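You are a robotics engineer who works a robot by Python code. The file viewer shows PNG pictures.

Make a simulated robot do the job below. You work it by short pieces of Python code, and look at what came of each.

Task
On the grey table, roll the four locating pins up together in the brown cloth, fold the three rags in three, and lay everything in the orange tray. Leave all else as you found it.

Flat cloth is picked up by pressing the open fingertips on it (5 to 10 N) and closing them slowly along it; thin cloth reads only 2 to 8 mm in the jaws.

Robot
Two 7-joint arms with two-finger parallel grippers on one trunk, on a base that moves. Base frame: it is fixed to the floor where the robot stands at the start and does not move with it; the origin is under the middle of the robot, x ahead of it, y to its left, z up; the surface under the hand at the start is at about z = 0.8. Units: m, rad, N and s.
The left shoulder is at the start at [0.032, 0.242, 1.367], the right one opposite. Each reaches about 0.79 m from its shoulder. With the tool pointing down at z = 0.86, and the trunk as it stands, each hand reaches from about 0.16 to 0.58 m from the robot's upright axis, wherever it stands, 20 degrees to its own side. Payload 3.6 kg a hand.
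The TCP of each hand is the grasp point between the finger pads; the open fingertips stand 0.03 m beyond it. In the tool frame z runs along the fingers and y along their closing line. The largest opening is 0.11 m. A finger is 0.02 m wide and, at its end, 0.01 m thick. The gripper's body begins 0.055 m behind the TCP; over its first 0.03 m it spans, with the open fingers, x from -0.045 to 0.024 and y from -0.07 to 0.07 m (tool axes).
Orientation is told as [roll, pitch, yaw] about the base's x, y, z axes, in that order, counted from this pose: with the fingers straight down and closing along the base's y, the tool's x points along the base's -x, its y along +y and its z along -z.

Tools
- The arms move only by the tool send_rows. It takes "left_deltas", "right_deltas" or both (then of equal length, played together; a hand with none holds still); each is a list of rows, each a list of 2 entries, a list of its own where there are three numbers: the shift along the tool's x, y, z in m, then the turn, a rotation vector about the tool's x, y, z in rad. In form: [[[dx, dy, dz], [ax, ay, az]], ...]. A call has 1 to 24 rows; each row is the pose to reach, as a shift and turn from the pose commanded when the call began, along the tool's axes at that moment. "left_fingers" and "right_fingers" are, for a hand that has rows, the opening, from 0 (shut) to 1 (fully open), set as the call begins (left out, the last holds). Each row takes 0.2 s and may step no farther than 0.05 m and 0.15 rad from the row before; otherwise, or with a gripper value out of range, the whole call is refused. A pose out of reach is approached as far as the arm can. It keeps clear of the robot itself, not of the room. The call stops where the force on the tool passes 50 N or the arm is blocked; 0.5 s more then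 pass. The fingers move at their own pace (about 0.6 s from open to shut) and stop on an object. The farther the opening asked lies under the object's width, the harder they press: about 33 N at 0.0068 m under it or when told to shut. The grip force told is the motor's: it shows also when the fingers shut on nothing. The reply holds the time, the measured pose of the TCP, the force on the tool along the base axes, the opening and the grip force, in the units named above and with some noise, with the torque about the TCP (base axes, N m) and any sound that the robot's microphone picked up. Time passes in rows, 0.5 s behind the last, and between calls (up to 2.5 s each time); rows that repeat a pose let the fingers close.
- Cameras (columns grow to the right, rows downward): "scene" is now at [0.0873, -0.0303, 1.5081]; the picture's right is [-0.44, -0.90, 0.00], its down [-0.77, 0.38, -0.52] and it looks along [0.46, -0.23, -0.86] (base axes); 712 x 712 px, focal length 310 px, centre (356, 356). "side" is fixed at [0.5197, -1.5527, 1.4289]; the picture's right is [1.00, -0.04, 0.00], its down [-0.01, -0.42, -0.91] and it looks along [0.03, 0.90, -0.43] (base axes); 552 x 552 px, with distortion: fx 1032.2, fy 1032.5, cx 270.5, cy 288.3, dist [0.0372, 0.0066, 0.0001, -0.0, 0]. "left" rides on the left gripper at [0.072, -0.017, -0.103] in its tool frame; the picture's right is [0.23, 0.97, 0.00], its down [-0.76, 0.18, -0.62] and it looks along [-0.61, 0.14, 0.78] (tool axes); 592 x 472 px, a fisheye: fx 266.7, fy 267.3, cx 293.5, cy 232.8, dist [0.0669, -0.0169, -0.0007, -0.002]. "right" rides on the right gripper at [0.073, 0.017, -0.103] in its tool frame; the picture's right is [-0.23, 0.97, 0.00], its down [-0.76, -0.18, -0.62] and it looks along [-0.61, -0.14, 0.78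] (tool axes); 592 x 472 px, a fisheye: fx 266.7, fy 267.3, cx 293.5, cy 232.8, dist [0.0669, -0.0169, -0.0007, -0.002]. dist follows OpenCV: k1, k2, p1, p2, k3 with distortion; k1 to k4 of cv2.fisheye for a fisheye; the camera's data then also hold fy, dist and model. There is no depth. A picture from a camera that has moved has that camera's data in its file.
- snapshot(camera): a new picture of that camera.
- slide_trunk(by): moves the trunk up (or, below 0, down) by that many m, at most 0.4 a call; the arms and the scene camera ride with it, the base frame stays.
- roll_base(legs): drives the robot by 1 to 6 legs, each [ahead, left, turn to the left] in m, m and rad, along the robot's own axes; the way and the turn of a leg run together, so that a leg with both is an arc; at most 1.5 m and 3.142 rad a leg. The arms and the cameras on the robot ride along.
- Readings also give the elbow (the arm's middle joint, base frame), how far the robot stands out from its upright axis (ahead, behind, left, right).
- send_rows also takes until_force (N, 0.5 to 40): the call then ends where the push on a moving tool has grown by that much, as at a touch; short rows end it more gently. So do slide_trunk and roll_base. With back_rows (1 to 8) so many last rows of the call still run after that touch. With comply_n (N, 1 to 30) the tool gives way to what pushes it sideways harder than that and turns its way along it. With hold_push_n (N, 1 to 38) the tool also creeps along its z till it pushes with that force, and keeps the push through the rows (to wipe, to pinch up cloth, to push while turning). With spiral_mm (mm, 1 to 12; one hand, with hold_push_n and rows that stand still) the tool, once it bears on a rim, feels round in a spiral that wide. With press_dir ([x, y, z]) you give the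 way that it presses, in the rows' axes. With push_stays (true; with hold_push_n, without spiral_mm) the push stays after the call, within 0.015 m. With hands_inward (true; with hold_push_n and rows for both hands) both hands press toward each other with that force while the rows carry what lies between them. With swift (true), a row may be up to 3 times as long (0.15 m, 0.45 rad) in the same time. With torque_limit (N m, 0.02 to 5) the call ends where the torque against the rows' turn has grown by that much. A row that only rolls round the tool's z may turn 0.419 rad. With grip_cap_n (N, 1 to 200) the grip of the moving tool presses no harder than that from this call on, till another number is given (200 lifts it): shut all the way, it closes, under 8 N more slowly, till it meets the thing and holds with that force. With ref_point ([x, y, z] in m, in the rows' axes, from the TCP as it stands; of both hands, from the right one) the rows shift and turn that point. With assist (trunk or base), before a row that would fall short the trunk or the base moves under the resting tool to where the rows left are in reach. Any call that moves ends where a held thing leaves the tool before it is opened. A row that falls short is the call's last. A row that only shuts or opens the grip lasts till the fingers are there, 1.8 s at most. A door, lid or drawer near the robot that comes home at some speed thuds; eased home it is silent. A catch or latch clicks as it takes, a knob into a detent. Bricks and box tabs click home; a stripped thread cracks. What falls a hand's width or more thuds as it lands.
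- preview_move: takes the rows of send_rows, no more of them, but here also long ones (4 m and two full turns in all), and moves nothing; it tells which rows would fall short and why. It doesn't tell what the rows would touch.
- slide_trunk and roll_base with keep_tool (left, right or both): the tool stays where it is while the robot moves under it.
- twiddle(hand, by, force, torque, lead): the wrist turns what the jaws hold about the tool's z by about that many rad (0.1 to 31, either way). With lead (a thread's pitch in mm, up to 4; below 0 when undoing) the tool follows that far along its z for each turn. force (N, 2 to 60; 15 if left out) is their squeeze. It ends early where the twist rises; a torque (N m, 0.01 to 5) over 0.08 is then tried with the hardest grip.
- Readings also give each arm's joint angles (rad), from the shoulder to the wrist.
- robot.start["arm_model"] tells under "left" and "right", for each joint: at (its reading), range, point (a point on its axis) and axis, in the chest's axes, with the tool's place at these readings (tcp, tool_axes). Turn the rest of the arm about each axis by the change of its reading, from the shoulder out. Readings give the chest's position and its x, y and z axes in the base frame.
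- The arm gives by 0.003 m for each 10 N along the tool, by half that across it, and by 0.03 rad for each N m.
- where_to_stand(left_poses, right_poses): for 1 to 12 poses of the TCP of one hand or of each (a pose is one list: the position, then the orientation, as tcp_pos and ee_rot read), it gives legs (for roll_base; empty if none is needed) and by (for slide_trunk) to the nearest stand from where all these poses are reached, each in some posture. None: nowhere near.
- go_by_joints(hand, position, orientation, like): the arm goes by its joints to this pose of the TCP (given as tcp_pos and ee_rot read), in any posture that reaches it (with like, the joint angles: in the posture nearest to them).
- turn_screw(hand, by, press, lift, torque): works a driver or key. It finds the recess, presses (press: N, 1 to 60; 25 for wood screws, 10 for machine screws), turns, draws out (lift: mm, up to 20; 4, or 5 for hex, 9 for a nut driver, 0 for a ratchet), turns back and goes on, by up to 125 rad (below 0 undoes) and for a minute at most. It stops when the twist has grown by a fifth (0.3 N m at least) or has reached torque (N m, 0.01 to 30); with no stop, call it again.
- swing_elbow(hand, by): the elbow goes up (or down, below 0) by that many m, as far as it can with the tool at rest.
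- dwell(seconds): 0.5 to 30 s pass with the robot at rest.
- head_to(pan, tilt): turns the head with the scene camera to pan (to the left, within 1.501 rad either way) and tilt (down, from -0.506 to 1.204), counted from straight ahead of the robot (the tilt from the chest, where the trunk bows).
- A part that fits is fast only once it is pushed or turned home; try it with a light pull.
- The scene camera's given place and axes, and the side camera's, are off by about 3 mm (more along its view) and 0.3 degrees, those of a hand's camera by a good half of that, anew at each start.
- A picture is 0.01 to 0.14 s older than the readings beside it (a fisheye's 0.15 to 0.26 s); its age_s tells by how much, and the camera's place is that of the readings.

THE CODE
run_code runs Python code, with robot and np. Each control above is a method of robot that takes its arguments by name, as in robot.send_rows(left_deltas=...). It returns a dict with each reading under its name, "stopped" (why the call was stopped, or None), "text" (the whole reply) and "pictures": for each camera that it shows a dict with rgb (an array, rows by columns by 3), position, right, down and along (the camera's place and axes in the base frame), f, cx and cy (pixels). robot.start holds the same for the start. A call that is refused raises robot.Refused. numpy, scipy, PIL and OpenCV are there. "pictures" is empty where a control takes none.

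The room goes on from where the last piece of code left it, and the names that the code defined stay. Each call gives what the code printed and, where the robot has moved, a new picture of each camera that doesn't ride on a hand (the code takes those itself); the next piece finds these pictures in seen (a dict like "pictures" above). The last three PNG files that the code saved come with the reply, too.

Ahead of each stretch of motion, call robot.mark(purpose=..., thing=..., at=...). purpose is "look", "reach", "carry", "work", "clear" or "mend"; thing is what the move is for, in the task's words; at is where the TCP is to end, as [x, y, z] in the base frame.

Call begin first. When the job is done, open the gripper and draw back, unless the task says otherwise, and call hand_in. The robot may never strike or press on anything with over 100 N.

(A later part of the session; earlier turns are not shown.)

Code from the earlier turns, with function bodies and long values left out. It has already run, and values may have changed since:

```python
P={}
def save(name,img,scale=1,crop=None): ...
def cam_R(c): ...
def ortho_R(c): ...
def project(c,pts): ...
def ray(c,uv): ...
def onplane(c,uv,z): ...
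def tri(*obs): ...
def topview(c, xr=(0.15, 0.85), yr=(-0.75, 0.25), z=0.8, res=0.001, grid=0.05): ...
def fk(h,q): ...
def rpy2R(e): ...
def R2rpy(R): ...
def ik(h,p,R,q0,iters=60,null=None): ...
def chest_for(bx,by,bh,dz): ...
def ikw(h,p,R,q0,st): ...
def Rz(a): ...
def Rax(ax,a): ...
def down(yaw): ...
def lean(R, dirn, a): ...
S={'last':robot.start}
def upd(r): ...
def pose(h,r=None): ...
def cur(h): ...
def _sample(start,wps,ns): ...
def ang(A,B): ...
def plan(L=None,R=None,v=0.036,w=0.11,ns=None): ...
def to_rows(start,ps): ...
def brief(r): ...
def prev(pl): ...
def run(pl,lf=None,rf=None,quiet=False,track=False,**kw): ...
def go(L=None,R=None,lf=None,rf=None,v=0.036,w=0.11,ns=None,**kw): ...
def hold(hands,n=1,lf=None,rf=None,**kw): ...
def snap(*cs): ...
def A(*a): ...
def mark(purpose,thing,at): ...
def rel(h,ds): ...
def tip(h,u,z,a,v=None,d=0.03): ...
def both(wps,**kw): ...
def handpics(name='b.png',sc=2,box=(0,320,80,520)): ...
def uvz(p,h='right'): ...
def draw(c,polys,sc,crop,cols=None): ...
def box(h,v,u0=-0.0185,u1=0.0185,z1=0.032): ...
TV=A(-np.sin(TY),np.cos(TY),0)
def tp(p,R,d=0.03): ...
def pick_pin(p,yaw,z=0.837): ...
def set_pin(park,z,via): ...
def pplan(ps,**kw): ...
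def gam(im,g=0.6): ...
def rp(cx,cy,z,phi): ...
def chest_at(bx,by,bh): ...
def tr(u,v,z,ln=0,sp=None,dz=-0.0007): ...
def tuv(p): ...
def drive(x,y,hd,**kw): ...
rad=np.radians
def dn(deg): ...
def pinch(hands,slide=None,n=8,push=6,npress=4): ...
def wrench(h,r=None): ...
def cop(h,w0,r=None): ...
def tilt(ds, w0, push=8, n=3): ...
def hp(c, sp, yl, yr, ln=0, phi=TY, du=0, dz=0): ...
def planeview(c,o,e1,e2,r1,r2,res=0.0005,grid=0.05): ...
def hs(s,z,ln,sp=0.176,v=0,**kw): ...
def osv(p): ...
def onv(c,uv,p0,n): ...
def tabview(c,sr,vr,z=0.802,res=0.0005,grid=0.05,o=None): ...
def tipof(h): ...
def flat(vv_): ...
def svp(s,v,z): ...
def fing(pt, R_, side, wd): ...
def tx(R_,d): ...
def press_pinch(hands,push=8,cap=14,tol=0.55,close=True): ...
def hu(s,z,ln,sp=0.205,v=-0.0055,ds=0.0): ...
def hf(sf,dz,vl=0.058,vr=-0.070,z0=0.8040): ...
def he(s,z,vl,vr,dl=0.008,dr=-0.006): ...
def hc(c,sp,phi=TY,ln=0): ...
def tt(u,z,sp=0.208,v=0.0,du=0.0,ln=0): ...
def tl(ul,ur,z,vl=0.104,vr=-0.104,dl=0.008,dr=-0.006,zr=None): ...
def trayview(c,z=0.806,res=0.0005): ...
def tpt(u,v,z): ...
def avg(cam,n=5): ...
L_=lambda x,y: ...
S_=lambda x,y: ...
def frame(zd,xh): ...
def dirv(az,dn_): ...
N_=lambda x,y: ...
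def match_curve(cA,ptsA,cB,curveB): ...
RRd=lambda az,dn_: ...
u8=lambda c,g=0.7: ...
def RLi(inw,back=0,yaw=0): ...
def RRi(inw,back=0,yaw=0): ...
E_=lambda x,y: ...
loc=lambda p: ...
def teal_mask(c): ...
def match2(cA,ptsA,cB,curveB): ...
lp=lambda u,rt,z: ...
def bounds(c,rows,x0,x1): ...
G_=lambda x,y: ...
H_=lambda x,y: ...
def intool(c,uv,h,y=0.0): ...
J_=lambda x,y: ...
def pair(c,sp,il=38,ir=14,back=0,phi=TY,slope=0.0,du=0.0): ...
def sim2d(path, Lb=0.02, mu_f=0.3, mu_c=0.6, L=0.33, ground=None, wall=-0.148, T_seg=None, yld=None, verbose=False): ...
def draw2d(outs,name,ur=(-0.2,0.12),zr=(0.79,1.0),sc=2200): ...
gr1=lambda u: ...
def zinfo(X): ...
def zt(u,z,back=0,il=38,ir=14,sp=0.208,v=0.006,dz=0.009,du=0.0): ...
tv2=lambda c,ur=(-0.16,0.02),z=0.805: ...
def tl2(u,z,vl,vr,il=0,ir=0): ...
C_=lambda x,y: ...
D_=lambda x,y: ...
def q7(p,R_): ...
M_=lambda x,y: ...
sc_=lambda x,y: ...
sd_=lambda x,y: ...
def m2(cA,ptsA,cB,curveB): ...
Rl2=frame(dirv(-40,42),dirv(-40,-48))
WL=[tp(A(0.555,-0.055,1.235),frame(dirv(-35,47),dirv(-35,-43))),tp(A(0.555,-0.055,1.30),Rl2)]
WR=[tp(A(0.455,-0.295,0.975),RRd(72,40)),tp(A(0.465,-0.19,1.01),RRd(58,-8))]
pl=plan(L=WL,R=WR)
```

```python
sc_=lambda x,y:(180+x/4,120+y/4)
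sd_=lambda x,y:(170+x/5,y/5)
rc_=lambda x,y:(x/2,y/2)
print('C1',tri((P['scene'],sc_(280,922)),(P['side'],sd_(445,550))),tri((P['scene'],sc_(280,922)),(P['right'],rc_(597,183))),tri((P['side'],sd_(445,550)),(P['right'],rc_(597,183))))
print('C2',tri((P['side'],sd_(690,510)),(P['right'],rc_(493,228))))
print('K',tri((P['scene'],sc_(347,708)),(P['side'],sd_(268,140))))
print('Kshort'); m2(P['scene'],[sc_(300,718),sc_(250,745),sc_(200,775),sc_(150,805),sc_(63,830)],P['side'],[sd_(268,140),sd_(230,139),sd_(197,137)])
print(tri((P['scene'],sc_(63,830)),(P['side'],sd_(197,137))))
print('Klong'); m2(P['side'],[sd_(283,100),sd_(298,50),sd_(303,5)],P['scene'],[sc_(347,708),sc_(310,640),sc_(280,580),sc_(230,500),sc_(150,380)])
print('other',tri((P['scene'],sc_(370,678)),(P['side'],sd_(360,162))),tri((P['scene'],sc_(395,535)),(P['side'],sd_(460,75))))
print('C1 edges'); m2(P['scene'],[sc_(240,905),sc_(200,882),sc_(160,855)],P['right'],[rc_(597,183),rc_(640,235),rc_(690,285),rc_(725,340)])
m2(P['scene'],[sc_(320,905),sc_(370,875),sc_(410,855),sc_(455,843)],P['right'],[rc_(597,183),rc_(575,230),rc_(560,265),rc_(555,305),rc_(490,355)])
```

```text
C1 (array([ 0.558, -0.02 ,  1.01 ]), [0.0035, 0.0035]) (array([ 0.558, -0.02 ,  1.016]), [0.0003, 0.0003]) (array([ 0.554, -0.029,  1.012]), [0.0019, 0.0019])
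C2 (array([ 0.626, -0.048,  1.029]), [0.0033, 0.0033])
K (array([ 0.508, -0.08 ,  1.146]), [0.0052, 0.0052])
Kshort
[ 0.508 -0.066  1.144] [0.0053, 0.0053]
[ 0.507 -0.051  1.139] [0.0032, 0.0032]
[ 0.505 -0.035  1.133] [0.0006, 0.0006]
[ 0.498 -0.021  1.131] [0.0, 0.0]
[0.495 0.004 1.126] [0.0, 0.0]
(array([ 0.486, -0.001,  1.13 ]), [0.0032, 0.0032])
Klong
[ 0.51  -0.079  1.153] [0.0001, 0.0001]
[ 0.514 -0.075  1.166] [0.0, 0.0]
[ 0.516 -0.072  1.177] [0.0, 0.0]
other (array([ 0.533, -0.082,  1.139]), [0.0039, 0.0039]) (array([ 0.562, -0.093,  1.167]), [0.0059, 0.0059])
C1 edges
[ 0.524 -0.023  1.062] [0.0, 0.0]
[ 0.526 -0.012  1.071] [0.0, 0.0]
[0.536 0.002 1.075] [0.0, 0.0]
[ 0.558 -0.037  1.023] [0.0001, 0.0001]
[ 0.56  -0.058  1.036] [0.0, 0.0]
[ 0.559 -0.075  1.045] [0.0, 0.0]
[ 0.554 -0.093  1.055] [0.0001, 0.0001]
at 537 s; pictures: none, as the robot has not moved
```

```python
RRr=lambda az,dn_,ro: Rax(dirv(az,dn_),rad(ro))@RRd(az,dn_)
K=A(0.509,-0.080,1.143); RKg=RRr(97,-35,180); zt_=RKg[:,2]
pre=K-0.035*zt_
W=[tp(A(0.48,-0.175,1.04),RRr(70,-17,60)),tp(A(0.498,-0.145,1.085),RRr(84,-26,120)),tp(pre,RKg)]
pl=plan(R=W,w=0.135); rr=prev(pl); print(len(pl['right']))
rr=prev(plan(R=W+[tp(K+0.024*zt_,RKg)],w=0.135))
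for q in pl['right'][::3]: print(np.round(q[0],3), 'cam',np.round(q[0]+q[1]@A(0.073,0.017,-0.103),3),'wrist',np.round(q[0]-0.22*q[1][:,2],3))
```

```text
preview n=29: right hand would fall short: row 22, 23, 24 (row 22: the arm would meet the robot's body; short by 0.003 m and 1.501 rad; another posture of the arm reaches the last pose; with assist the robot looks for a place from which the rows are in reach)
29
preview n=32: right hand would fall short: row 20, 21, 22, 23, 24 (row 20: the arm would meet the robot's body; short by 0.002 m and 1.501 rad; another posture of the arm reaches the last pose; with assist the robot looks for a place from which the rows are in reach)
[ 0.45  -0.215  1.007] cam [ 0.385 -0.282  0.921] wrist [ 0.337 -0.401  0.976]
[ 0.456 -0.212  1.013] cam [ 0.379 -0.272  0.932] wrist [ 0.355 -0.403  0.973]
[ 0.463 -0.207  1.022] cam [ 0.372 -0.264  0.952] wrist [ 0.376 -0.402  0.968]
[ 0.47  -0.202  1.031] cam [ 0.371 -0.264  0.98 ] wrist [ 0.398 -0.4    0.967]
[ 0.478 -0.194  1.044] cam [ 0.38  -0.269  1.012] wrist [ 0.424 -0.394  0.969]
[ 0.487 -0.183  1.058] cam [ 0.4   -0.275  1.045] wrist [ 0.45  -0.382  0.971]
[ 0.495 -0.172  1.072] cam [ 0.429 -0.28   1.073] wrist [ 0.475 -0.368  0.975]
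[ 0.503 -0.159  1.084] cam [ 0.469 -0.281  1.096] wrist [ 0.503 -0.354  0.983]
[ 0.51  -0.145  1.096] cam [ 0.514 -0.272  1.107] wrist [ 0.527 -0.333  0.983]
[ 0.515 -0.135  1.104] cam [ 0.543 -0.259  1.107] wrist [ 0.537 -0.315  0.98 ]
at 537 s; pictures: scene, side
```

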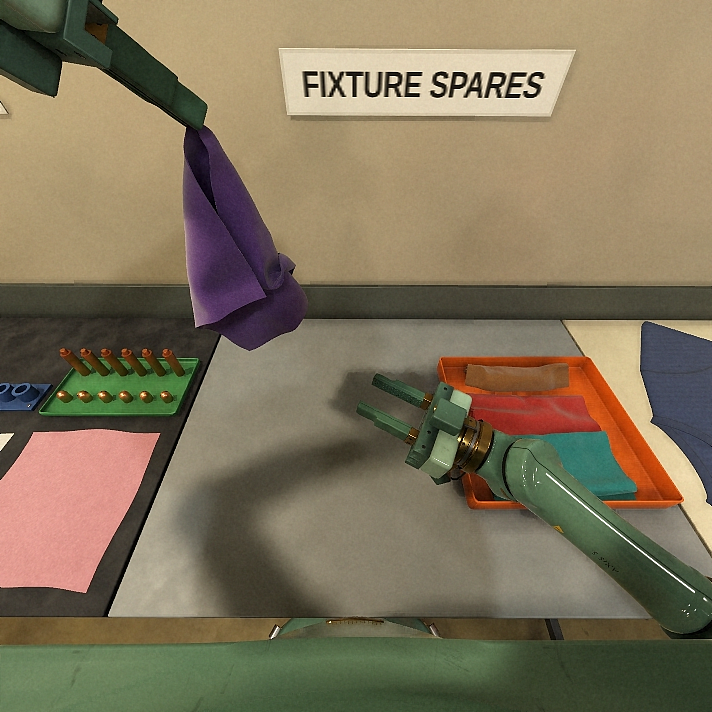

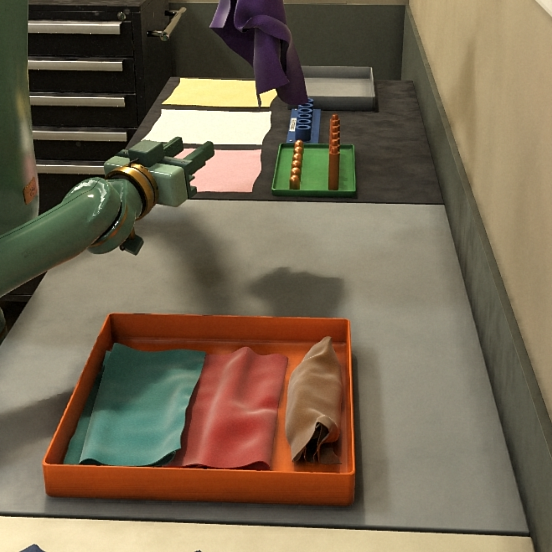

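```python
am=robot.start['arm_model']['right']
print(am if not isinstance(am,dict) else {k:(v if k!='joints' else '...') for k,v in am.items()})
print([k for k in S['last'].keys()])
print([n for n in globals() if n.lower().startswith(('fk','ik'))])
```

```text
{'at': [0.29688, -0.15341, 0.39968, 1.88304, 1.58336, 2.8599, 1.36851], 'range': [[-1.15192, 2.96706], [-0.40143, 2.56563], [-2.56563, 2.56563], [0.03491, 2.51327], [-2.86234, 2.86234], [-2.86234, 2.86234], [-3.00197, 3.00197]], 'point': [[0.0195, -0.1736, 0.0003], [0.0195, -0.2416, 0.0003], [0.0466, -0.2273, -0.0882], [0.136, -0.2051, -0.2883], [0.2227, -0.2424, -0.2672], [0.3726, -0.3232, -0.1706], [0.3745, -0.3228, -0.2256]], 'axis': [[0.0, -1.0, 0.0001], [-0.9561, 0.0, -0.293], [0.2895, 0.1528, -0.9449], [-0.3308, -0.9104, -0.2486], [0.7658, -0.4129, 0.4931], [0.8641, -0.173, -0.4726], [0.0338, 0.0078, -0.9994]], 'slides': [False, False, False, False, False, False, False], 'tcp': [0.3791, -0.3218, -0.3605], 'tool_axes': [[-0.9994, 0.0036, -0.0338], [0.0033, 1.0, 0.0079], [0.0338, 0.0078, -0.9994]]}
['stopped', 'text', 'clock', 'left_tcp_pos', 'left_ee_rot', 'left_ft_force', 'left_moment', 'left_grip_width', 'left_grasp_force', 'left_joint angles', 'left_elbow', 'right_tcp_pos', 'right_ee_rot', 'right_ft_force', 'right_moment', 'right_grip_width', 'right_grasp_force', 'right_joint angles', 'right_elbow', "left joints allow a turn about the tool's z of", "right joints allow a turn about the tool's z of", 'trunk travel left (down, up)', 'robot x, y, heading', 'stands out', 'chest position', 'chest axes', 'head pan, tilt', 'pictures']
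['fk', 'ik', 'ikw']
at 537 s; pictures: none, as the robot has not moved
```

```python
ST=(np.array(S['last']['chest position']),np.array(S['last']['chest axes']).T)
q0=S['last']['right_joint angles']
pp,RR,_,_=fk('right',q0); print(ST[1]@pp+ST[0],pose('right')[0])
def trace(h,ps,q0,step=4):
    q=np.array(q0)
    for i,(p_,R_) in enumerate(ps):
        q,e,el=ikw(h,p_,R_,q,ST)
        if i%step==0 or i==len(ps)-1: print(i,np.round(q,2),round(e,4),np.round(el,2))
    return q
trace('right',pl['right'],q0)
def appr(az,up,K=K,back=0.035):
    Rg=RRr(az,-up,180); pre=K-back*Rg[:,2]
    p0=tipof('right')
    return [tp(p0+(pre-p0)*f,RRr(58+(az-58)*f,-8+(-up+8)*f,180*f)) for f in (1/3,2/3,1)]
for az,up in [(97,20),(85,35),(80,25),(70,35),(97,5)]:
    print(az,up); rr=prev(plan(R=appr(az,up),w=0.135))
```

```text
[ 0.449 -0.215  1.006] [ 0.45  -0.215  1.006]
0 [ 0.13  0.64 -0.64  2.17  2.08 -0.32 -1.3 ] 0.0 [ 0.13 -0.56  0.95]
4 [ 0.2   0.62 -0.65  2.1   2.36 -0.44 -1.08] 0.0 [ 0.15 -0.56  0.95]
8 [ 0.31  0.61 -0.72  2.01  2.66 -0.54 -0.76] 0.0 [ 0.18 -0.56  0.96]
12 [ 0.45  0.6  -0.81  1.93  2.86 -0.65 -0.35] 0.0 [ 0.21 -0.56  0.97]
16 [ 0.5   0.48 -0.76  1.82  2.86 -0.83  0.28] 0.0 [ 0.23 -0.53  0.96]
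20 [ 0.57  0.38 -0.74  1.71  2.86 -0.99  0.88] 0.0 [ 0.26 -0.5   0.96]
24 [ 0.61  0.23 -0.67  1.57  2.86 -1.2   1.54] 0.0 [ 0.28 -0.45  0.95]
28 [ 0.6   0.12 -0.61  1.5   2.86 -1.29  1.92] 0.0 [ 0.28 -0.42  0.95]
97 20
preview n=29: every row is in reach
85 35
preview n=28: every row is in reach
80 25
preview n=28: every row is in reach
70 35
preview n=28: every row is in reach
97 5
preview n=28: every row is in reach
at 537 s; pictures: scene, side
```

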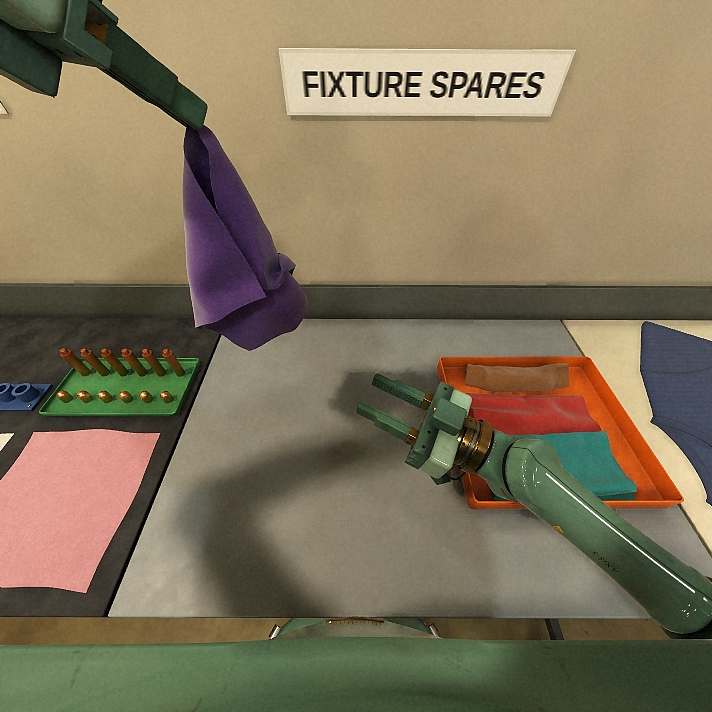

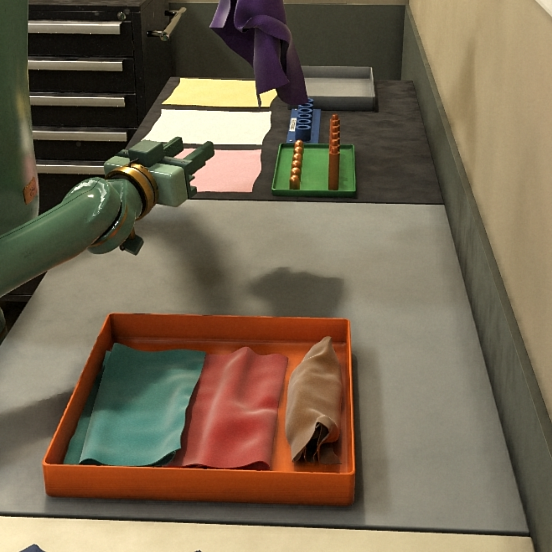

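```python
W=appr(86,32,K=A(0.507,-0.080,1.143)); RKg=W[-1][1]
rr=prev(plan(R=W+[tp(K+0.026*RKg[:,2],RKg)],w=0.135))
if 'every row' in rr['text']:
    mark('reach','corner of the purple rag',W[-1][0])
    r=run(plan(R=W,w=0.135),rf=0.028)
    avg('scene',4); avg('side',4); avg('right',4)
    save('a.png',u8('right',0.6),2)
    save('b.png',u8('scene',0.6),5,(180,200,380,400))
    save('c.png',u8('side',0.55),5,(170,0,350,200))
```

```text
preview n=31: every row is in reach
t=543.6 stop=None
 l p=[0.5381, -0.0394, 1.3202] rpy=[-0.003  0.84   2.444] F=[ 2.1 -0.4 -0.4] w=0.0021 g=14.4 q=[ 2.3   0.92 -1.44  2.08  2.12 -1.46 -2.03] el=[0.36 0.31 1.34]
 r p=[0.5031, -0.1348, 1.1092] rpy=[-3.14   1.009  1.506] F=[1.3 1.  0.2] w=0.0269 g=0.1 q=[ 0.46  0.13 -0.55  1.72  2.59 -1.04  1.9 ] el=[ 0.24 -0.42  0.93]
  right joints allow a turn about the tool's z of: [1.396, -1.396] (wall 11s)
at 544 s; pictures: scene, side, a.png, b.png, c.png
```

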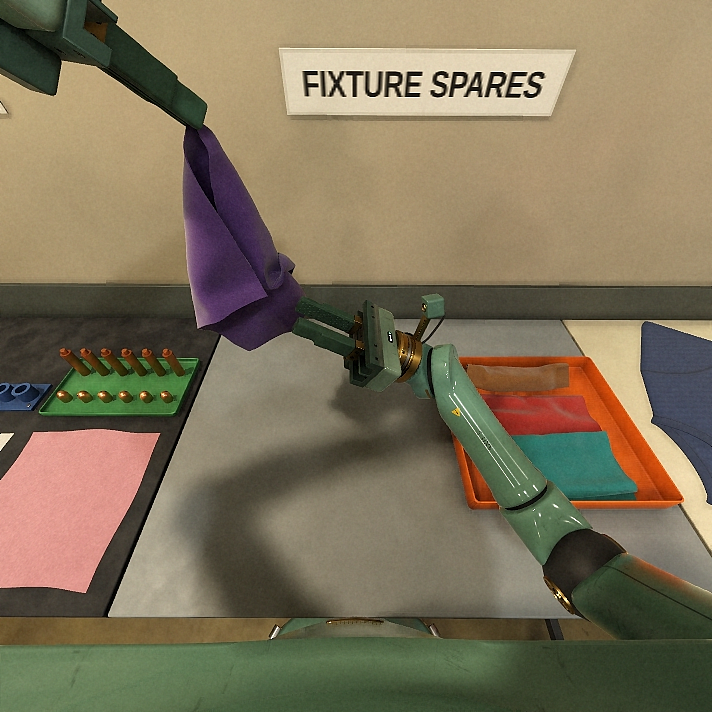

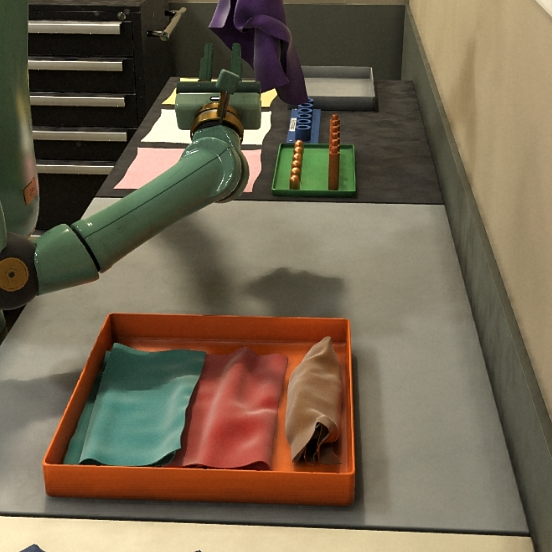

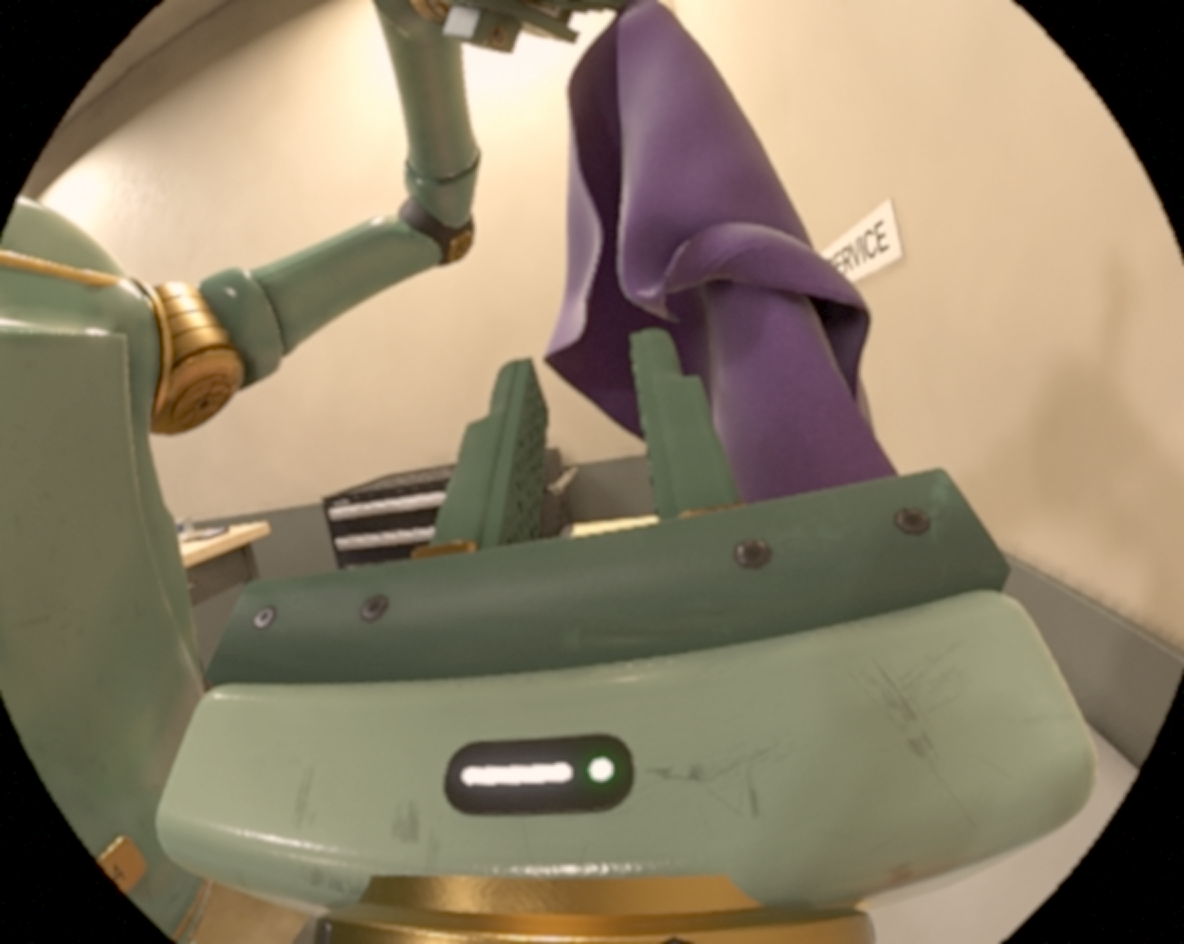

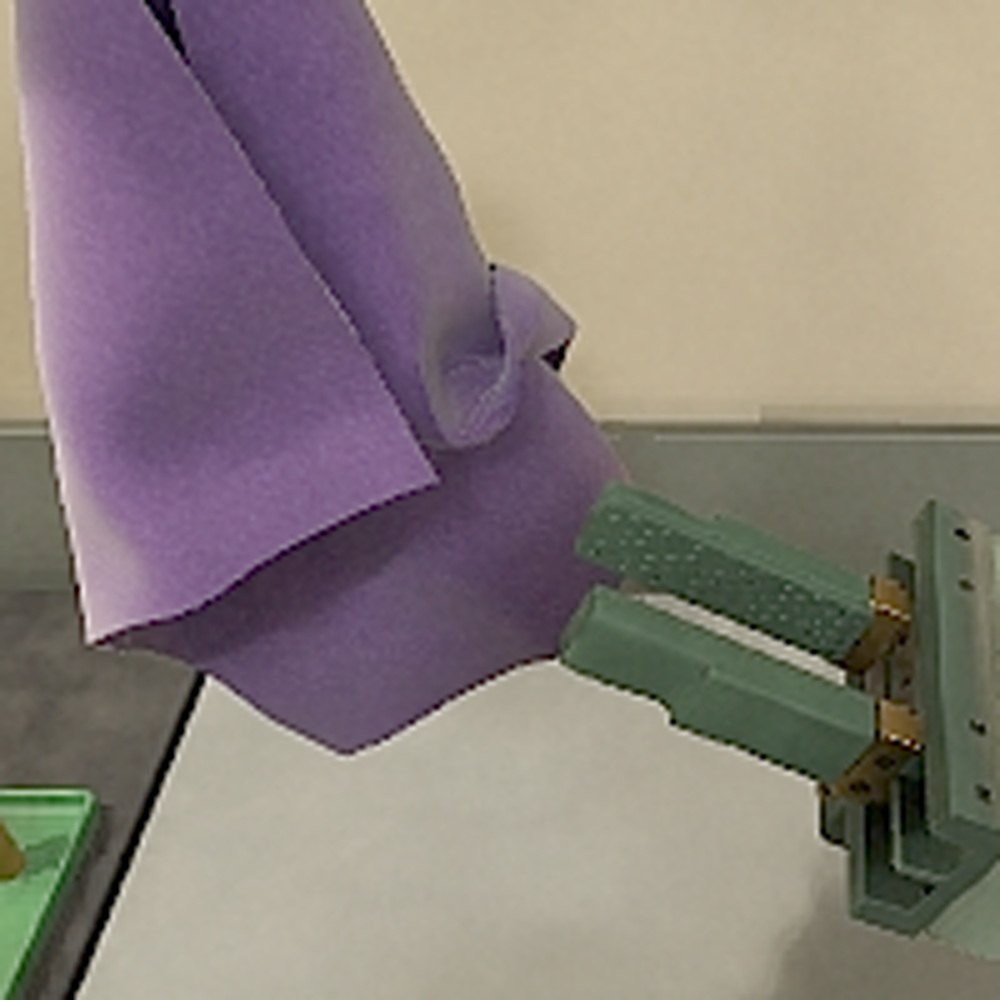

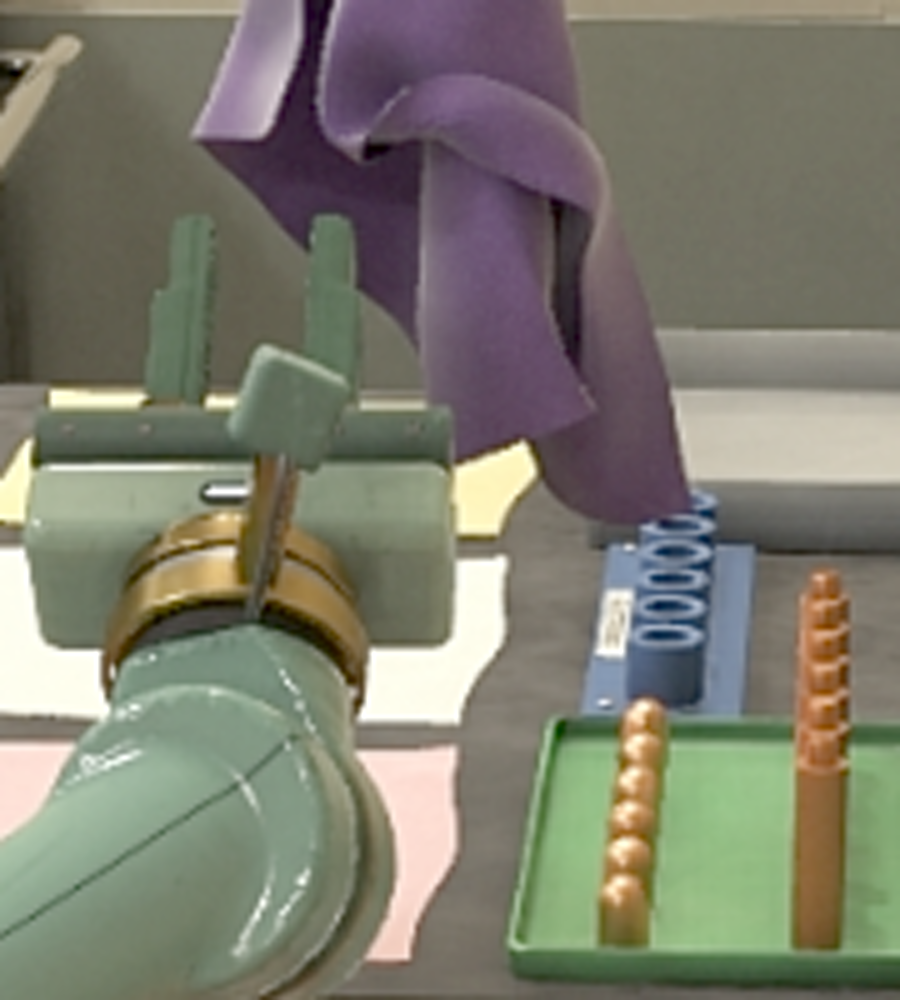

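```python
sc_=lambda x,y:(180+x/5,200+y/5)
p,R_=pose('right'); tip=p+0.03*R_[:,2]
Kk,e=tri((P['scene'],sc_(440,483)),(P['right'],(584/2,307/2))); print(Kk,e,R_.T@(Kk-tip))
Kk2,e=tri((P['scene'],sc_(440,483)),(P['side'],sd_(266,140))); print(Kk2,e,R_.T@(Kk2-tip))
# model finger corners in the scene picture
for sy in (-1,1):
    for sx in (-1,1):
        q=tip+R_@A(sx*0.009,sy*0.0135,0); uv=project(P['scene'],q[None])[0]; print(sx,sy,np.round((uv-A(180,200,0)[:2])*5))
for nm,uv in [('K',(440,483)),('s1',(380,495)),('s2',(300,540)),('l1',(400,420)),('l2',(350,325))]:
    print(nm,intool(P['scene'],sc_(*uv),'right',0.0))
save('a.png',u8('right',0.6),5,(240,80,380,240))
```

```text
[ 0.508 -0.081  1.152] [0.0007, 0.0007] [0.007 0.002 0.039]
[ 0.508 -0.081  1.147] [0.0054, 0.0054] [0.003 0.001 0.035]
-1 -1 [564. 643.]
1 -1 [596. 594.]
-1 1 [576. 567.]
1 1 [607. 518.]
K [0.009 0.    0.039]
s1 [-0.001  0.     0.049]
s2 [-0.022 -0.     0.061]
l1 [0.021 0.    0.052]
l2 [0.038 0.    0.069]
at 544 s; pictures: a.png
```

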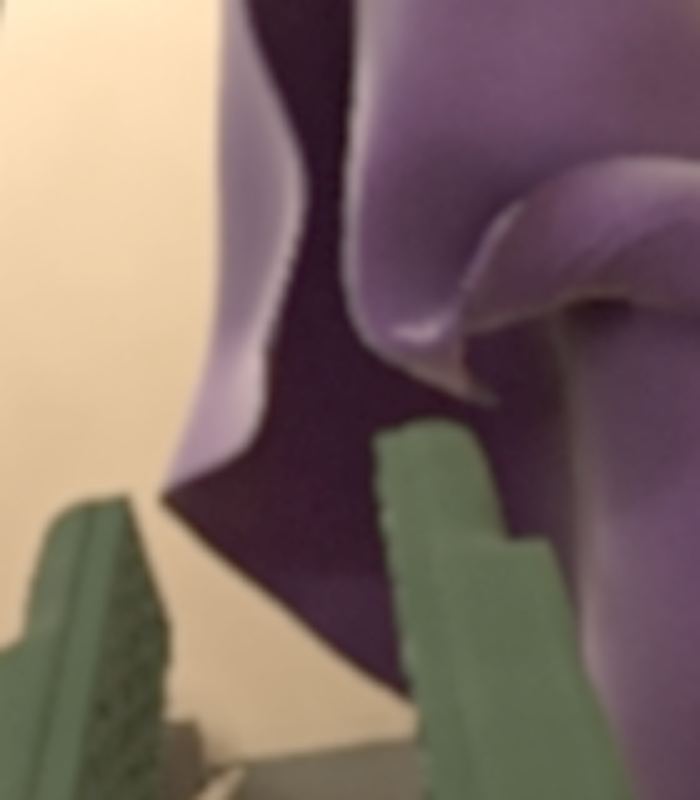

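```python
p,R_=cur('right')
W=[(p+R_@A(0.005,0.0,0.030),R_),(p+R_@A(0.005,0.0,0.061),R_)]
mark('reach','corner of the purple rag',W[-1][0])
r=go(R=W,rf=0.018,v=0.011)
avg('scene',3); avg('side',3); avg('right',3)
save('a.png',u8('right',0.6),5,(220,80,400,260))
save('b.png',u8('scene',0.6),5,(180,200,380,400))
save('c.png',u8('side',0.55),5,(170,0,350,200))
```

```text
t=545.1 stop=None
 l p=[0.538, -0.0396, 1.3203] rpy=[-0.003  0.84   2.444] F=[ 2.2 -0.4 -0.2] w=0.0021 g=13.8 q=[ 2.3   0.92 -1.44  2.08  2.12 -1.46 -2.03] el=[0.36 0.31 1.34]
 r p=[0.506, -0.0852, 1.1456] rpy=[-3.138  1.01   1.51 ] F=[1.2 1.1 0.3] w=0.0181 g=0.1 q=[ 0.55  0.04 -0.63  1.72  2.46 -0.89  1.92] el=[ 0.27 -0.4   0.94]
  right joints allow a turn about the tool's z of: [1.396, -1.222] (wall 4s)
at 546 s; pictures: scene, side, a.png, b.png, c.png
```

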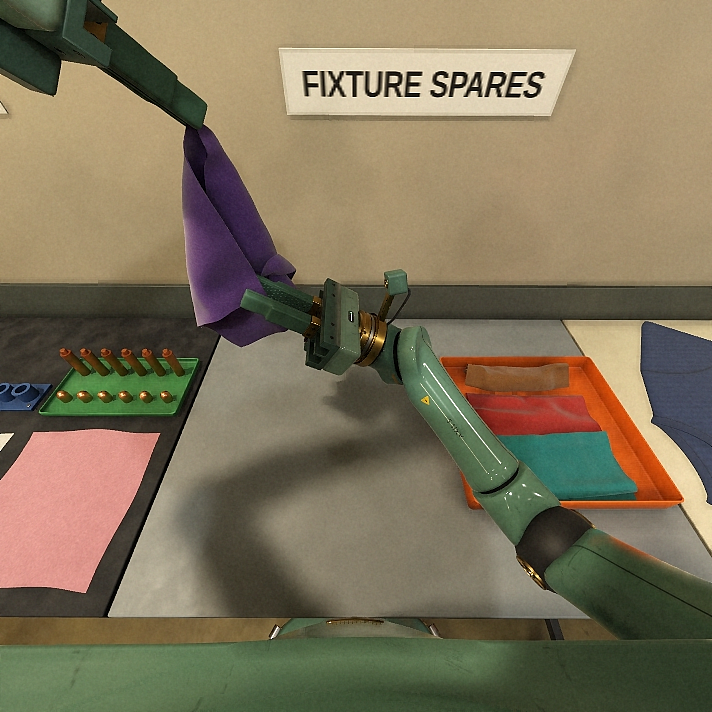

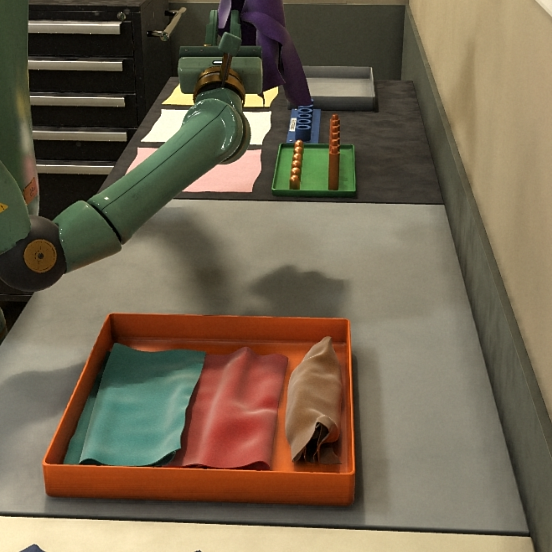

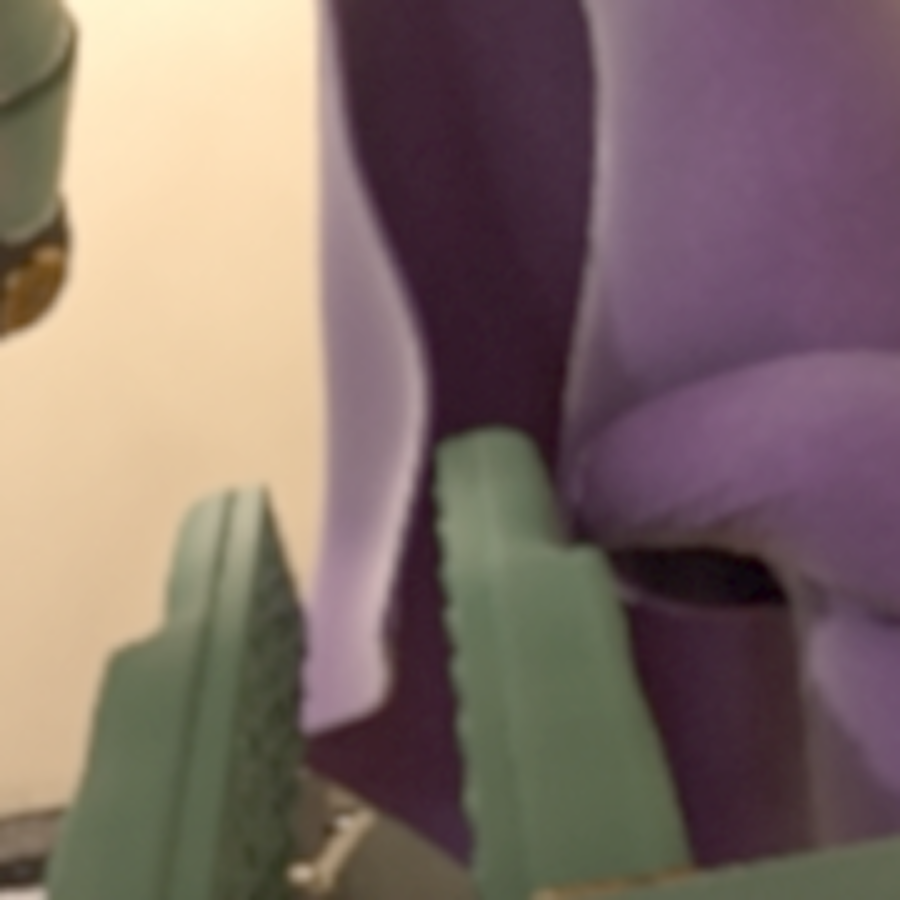

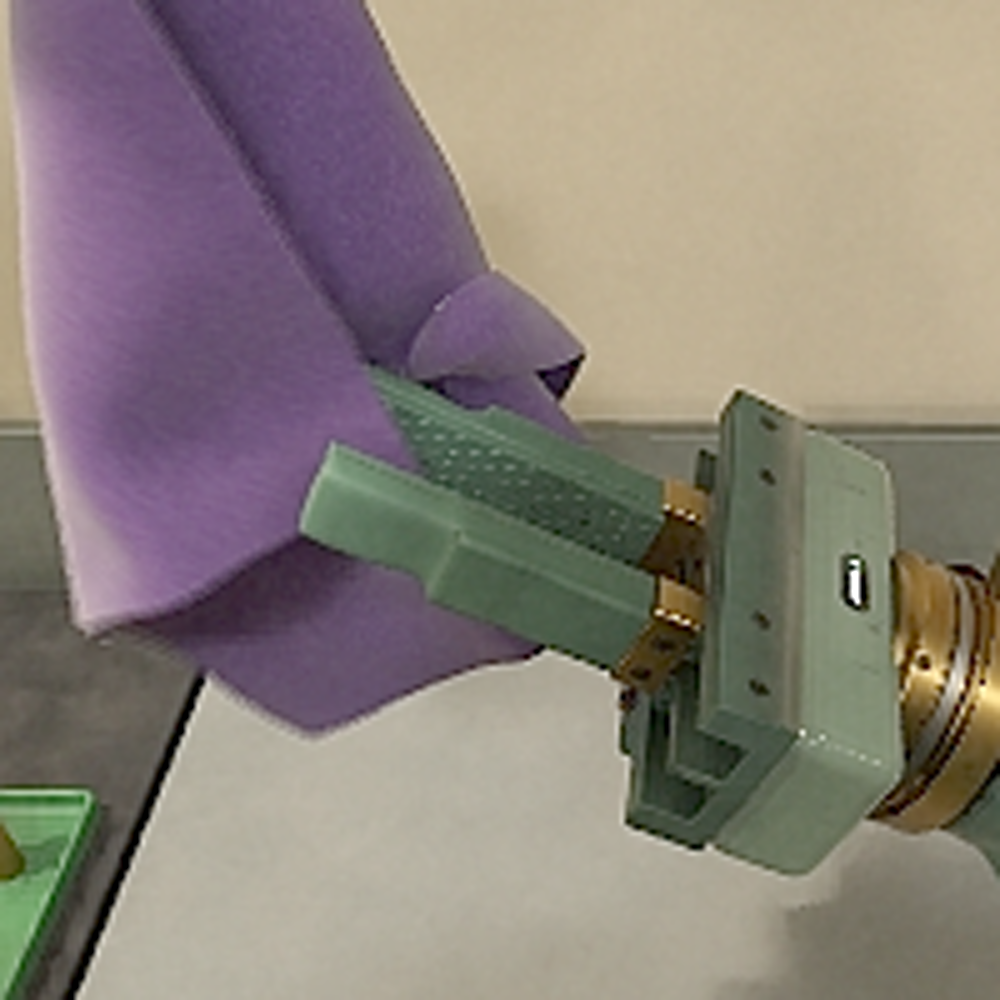

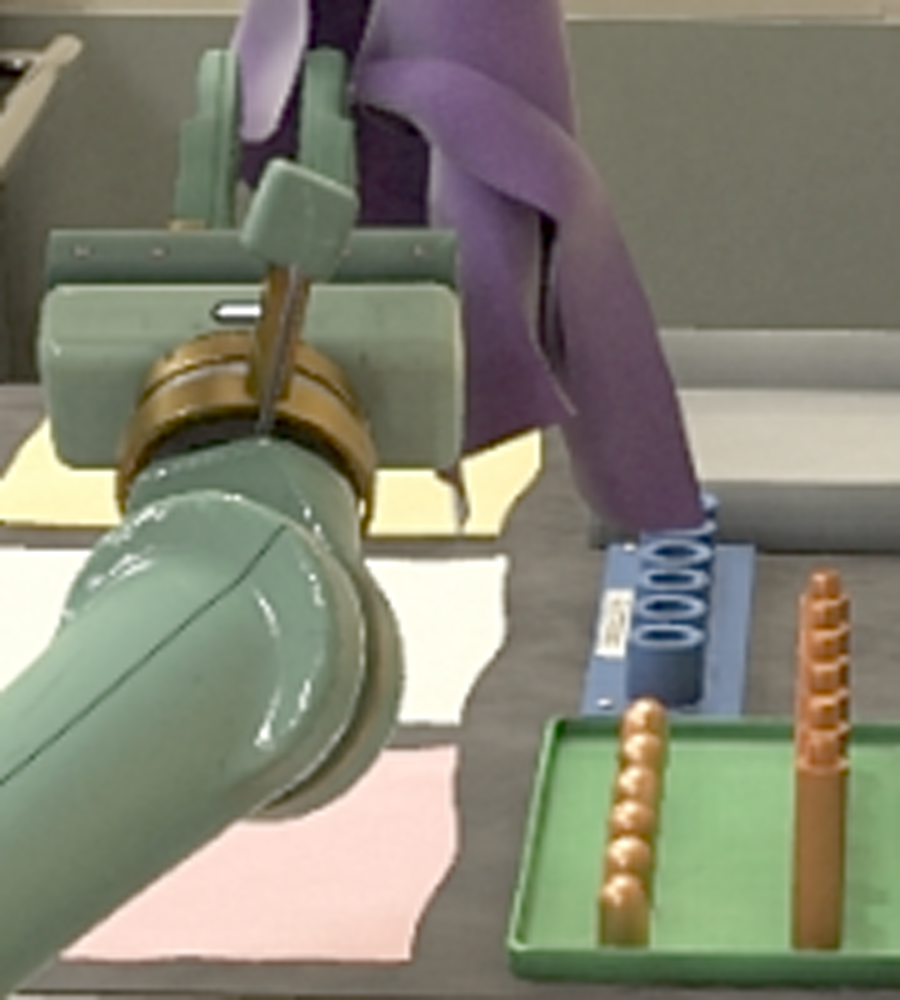

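```python
mark('reach','corner of the purple rag',cur('right')[0])
r=hold(['right'],1,rf=0,grip_cap_n=20)
avg('scene',3); avg('right',3)
save('a.png',u8('right',0.6),5,(220,80,400,260))
save('b.png',u8('scene',0.6),5,(180,200,380,400))
```

```text
t=547.1 stop=None
 l p=[0.5379, -0.0396, 1.3203] rpy=[-0.003  0.84   2.444] F=[ 2.1 -0.3 -0.3] w=0.0021 g=13.6 q=[ 2.3   0.92 -1.44  2.08  2.12 -1.46 -2.03] el=[0.36 0.31 1.34]
 r p=[0.5062, -0.0856, 1.1455] rpy=[-3.135  1.011  1.51 ] F=[1.4 1.2 0.4] w=0.0019 g=33.1 q=[ 0.55  0.04 -0.63  1.72  2.46 -0.89  1.92] el=[ 0.27 -0.4   0.94]
  right joints allow a turn about the tool's z of: [1.396, -1.222] (wall 4s)
at 547 s; pictures: scene, side, a.png, b.png
```

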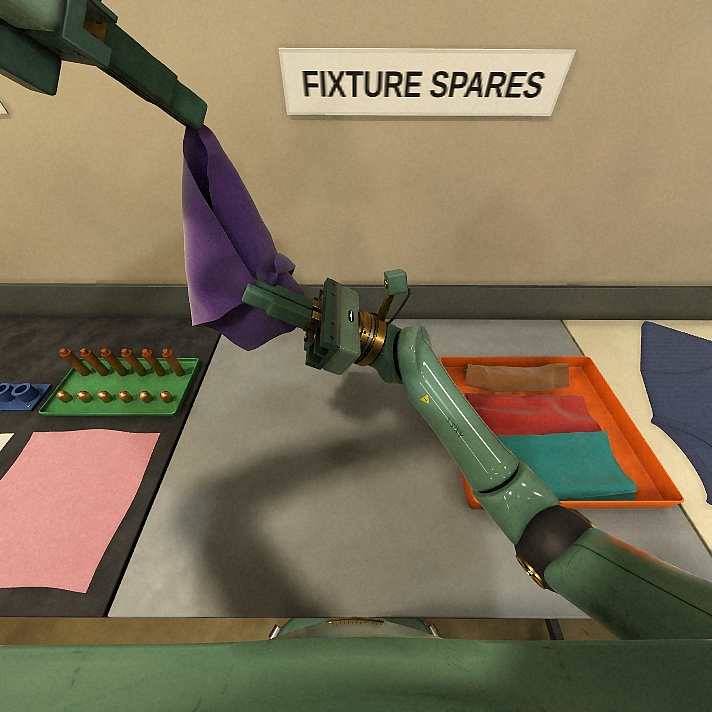

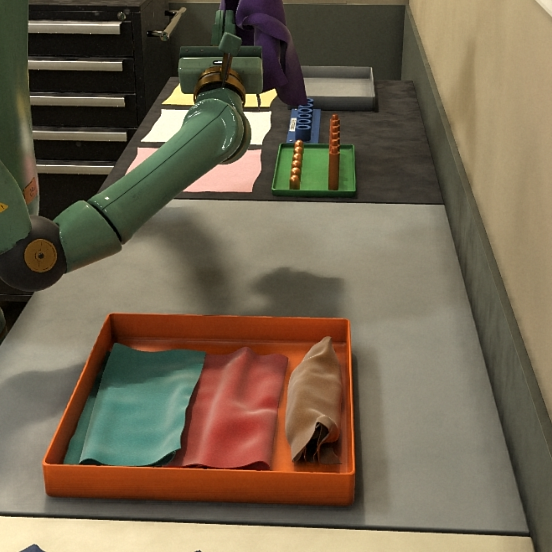

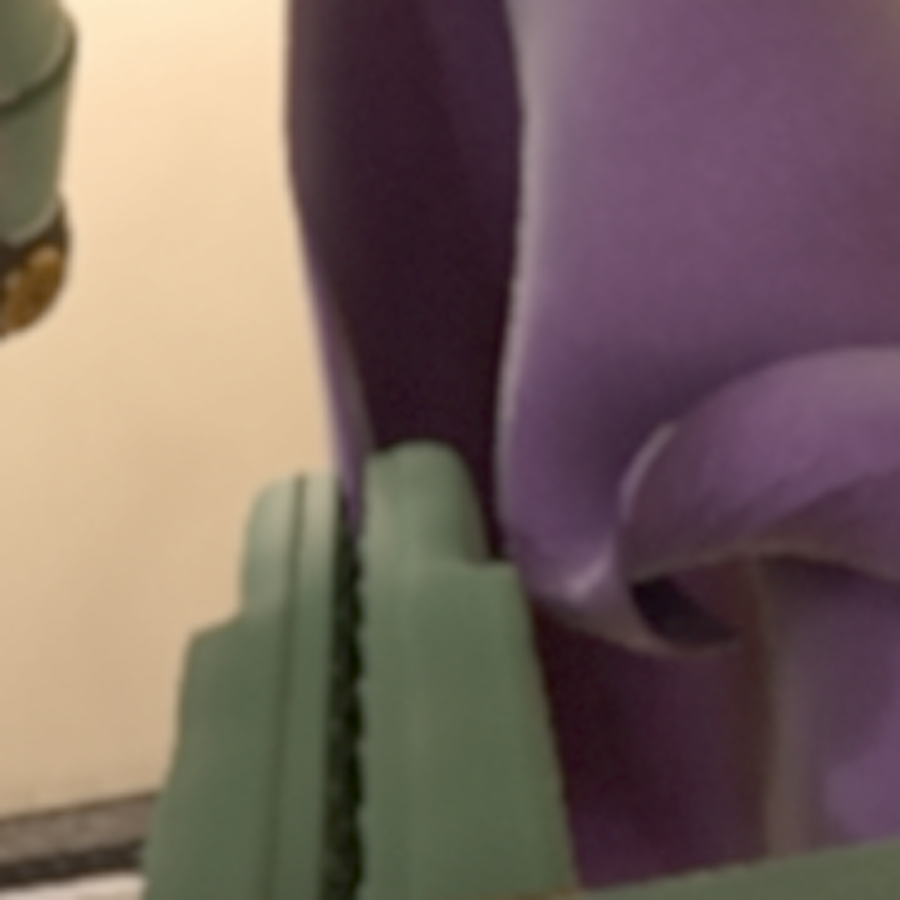

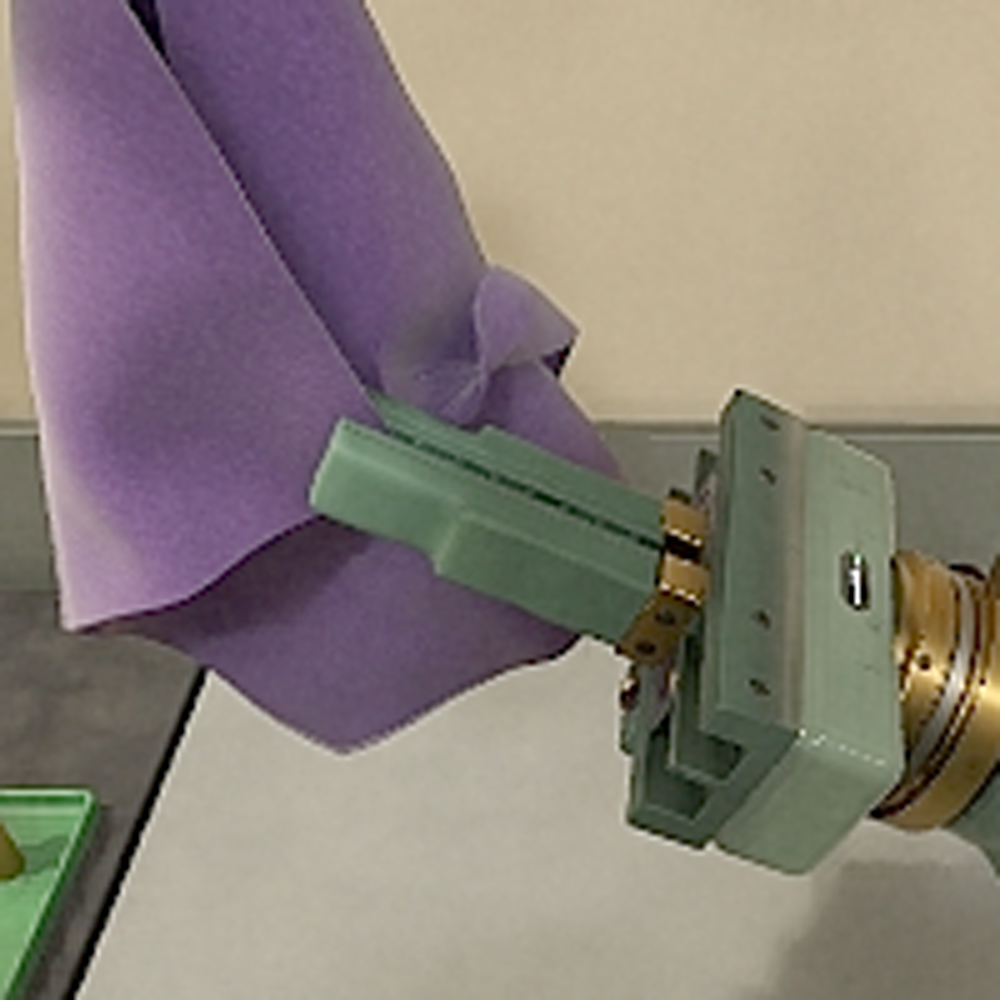

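```python
RLu=lambda az,dn_,ro: Rax(dirv(az,dn_),rad(ro))@frame(dirv(az,dn_),A(0,0,1))
H=A(0.50,-0.19,1.225)
R1=[tp(A(0.506,-0.085,1.18),RRr(85,-10,170)),tp(A(0.505,-0.115,1.20),RRr(84,15,150))]
L1=[tp(A(0.553,-0.035,1.255),RLu(-48,40,0)),tp(A(0.55,-0.01,1.21),RLu(-56,38,-10))]
R2=[tp(A(0.503,-0.15,1.215),RRr(84,30,100)),tp(A(0.501,-0.18,1.223),RRr(85,42,50)),tp(H,RRi(42))]
L2=[tp(A(0.53,0.015,1.225),RLu(-70,37,-65)),tp(A(0.515,-0.02,1.23),RLu(-84,36,-125)),tp(H+0.105*TV+A(0,0,0.005),RLi(55))]
print(ang(RRi(42),RRr(85,48,0)),ang(RLi(55),RLu(-95,35,-180)))
pl=plan(L=L1+L2,R=R1+R2,w=0.13); rr=prev(pl)
trace('right',pl['right'],S['last']['right_joint angles'],5); trace('left',pl['left'],S['last']['left_joint angles'],5)
```

```text
0.0002664625997163798 0.00026646259971703685
preview n=32: every row is in reach
0 [ 0.59  0.1  -0.65  1.77  2.4  -0.84  1.97] 0.0 [ 0.28 -0.42  0.95]
5 [ 1.07  0.5  -0.89  2.    1.99 -0.73  2.5 ] 0.0 [ 0.35 -0.54  1.06]
10 [ 1.35  0.57 -0.93  2.    2.06 -1.05  2.41] 0.0 [ 0.37 -0.56  1.14]
15 [ 1.43  0.55 -0.87  1.96  2.16 -1.35  1.92] 0.0 [ 0.38 -0.56  1.16]
20 [ 1.48  0.52 -0.82  1.91  2.29 -1.6   1.47] 0.0 [ 0.39 -0.55  1.18]
25 [ 1.51  0.47 -0.77  1.87  2.36 -1.82  1.04] 0.0 [ 0.39 -0.54  1.18]
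30 [ 1.5   0.41 -0.7   1.84  2.42 -2.02  0.58] 0.0 [ 0.4  -0.52  1.18]
31 [ 1.49  0.4  -0.69  1.85  2.41 -2.04  0.54] 0.0 [ 0.4  -0.52  1.18]
0 [ 2.27  0.95 -1.43  2.1   2.1  -1.43 -2.08] 0.0 [0.35 0.31 1.33]
5 [ 2.05  1.15 -1.4   2.21  2.03 -1.22 -2.37] 0.0 [0.33 0.35 1.27]
10 [ 1.97  1.28 -1.4   2.19  2.19 -1.12 -2.46] 0.0 [0.3  0.37 1.25]
15 [ 2.02  1.32 -1.44  2.1   2.48 -1.2  -2.  ] 0.0 [0.29 0.38 1.25]
20 [ 2.07  1.27 -1.51  2.06  2.63 -1.21 -1.51] 0.0 [0.3  0.37 1.26]
25 [ 2.13  1.15 -1.61  1.99  2.74 -1.22 -0.99] 0.0 [0.33 0.35 1.28]
30 [ 2.19  1.01 -1.72  1.94  2.84 -1.14 -0.51] 0.0 [0.35 0.33 1.3 ]
31 [ 2.19  0.99 -1.73  1.94  2.84 -1.12 -0.48] 0.0 [0.36 0.32 1.3 ]
at 547 s; pictures: scene, side
```

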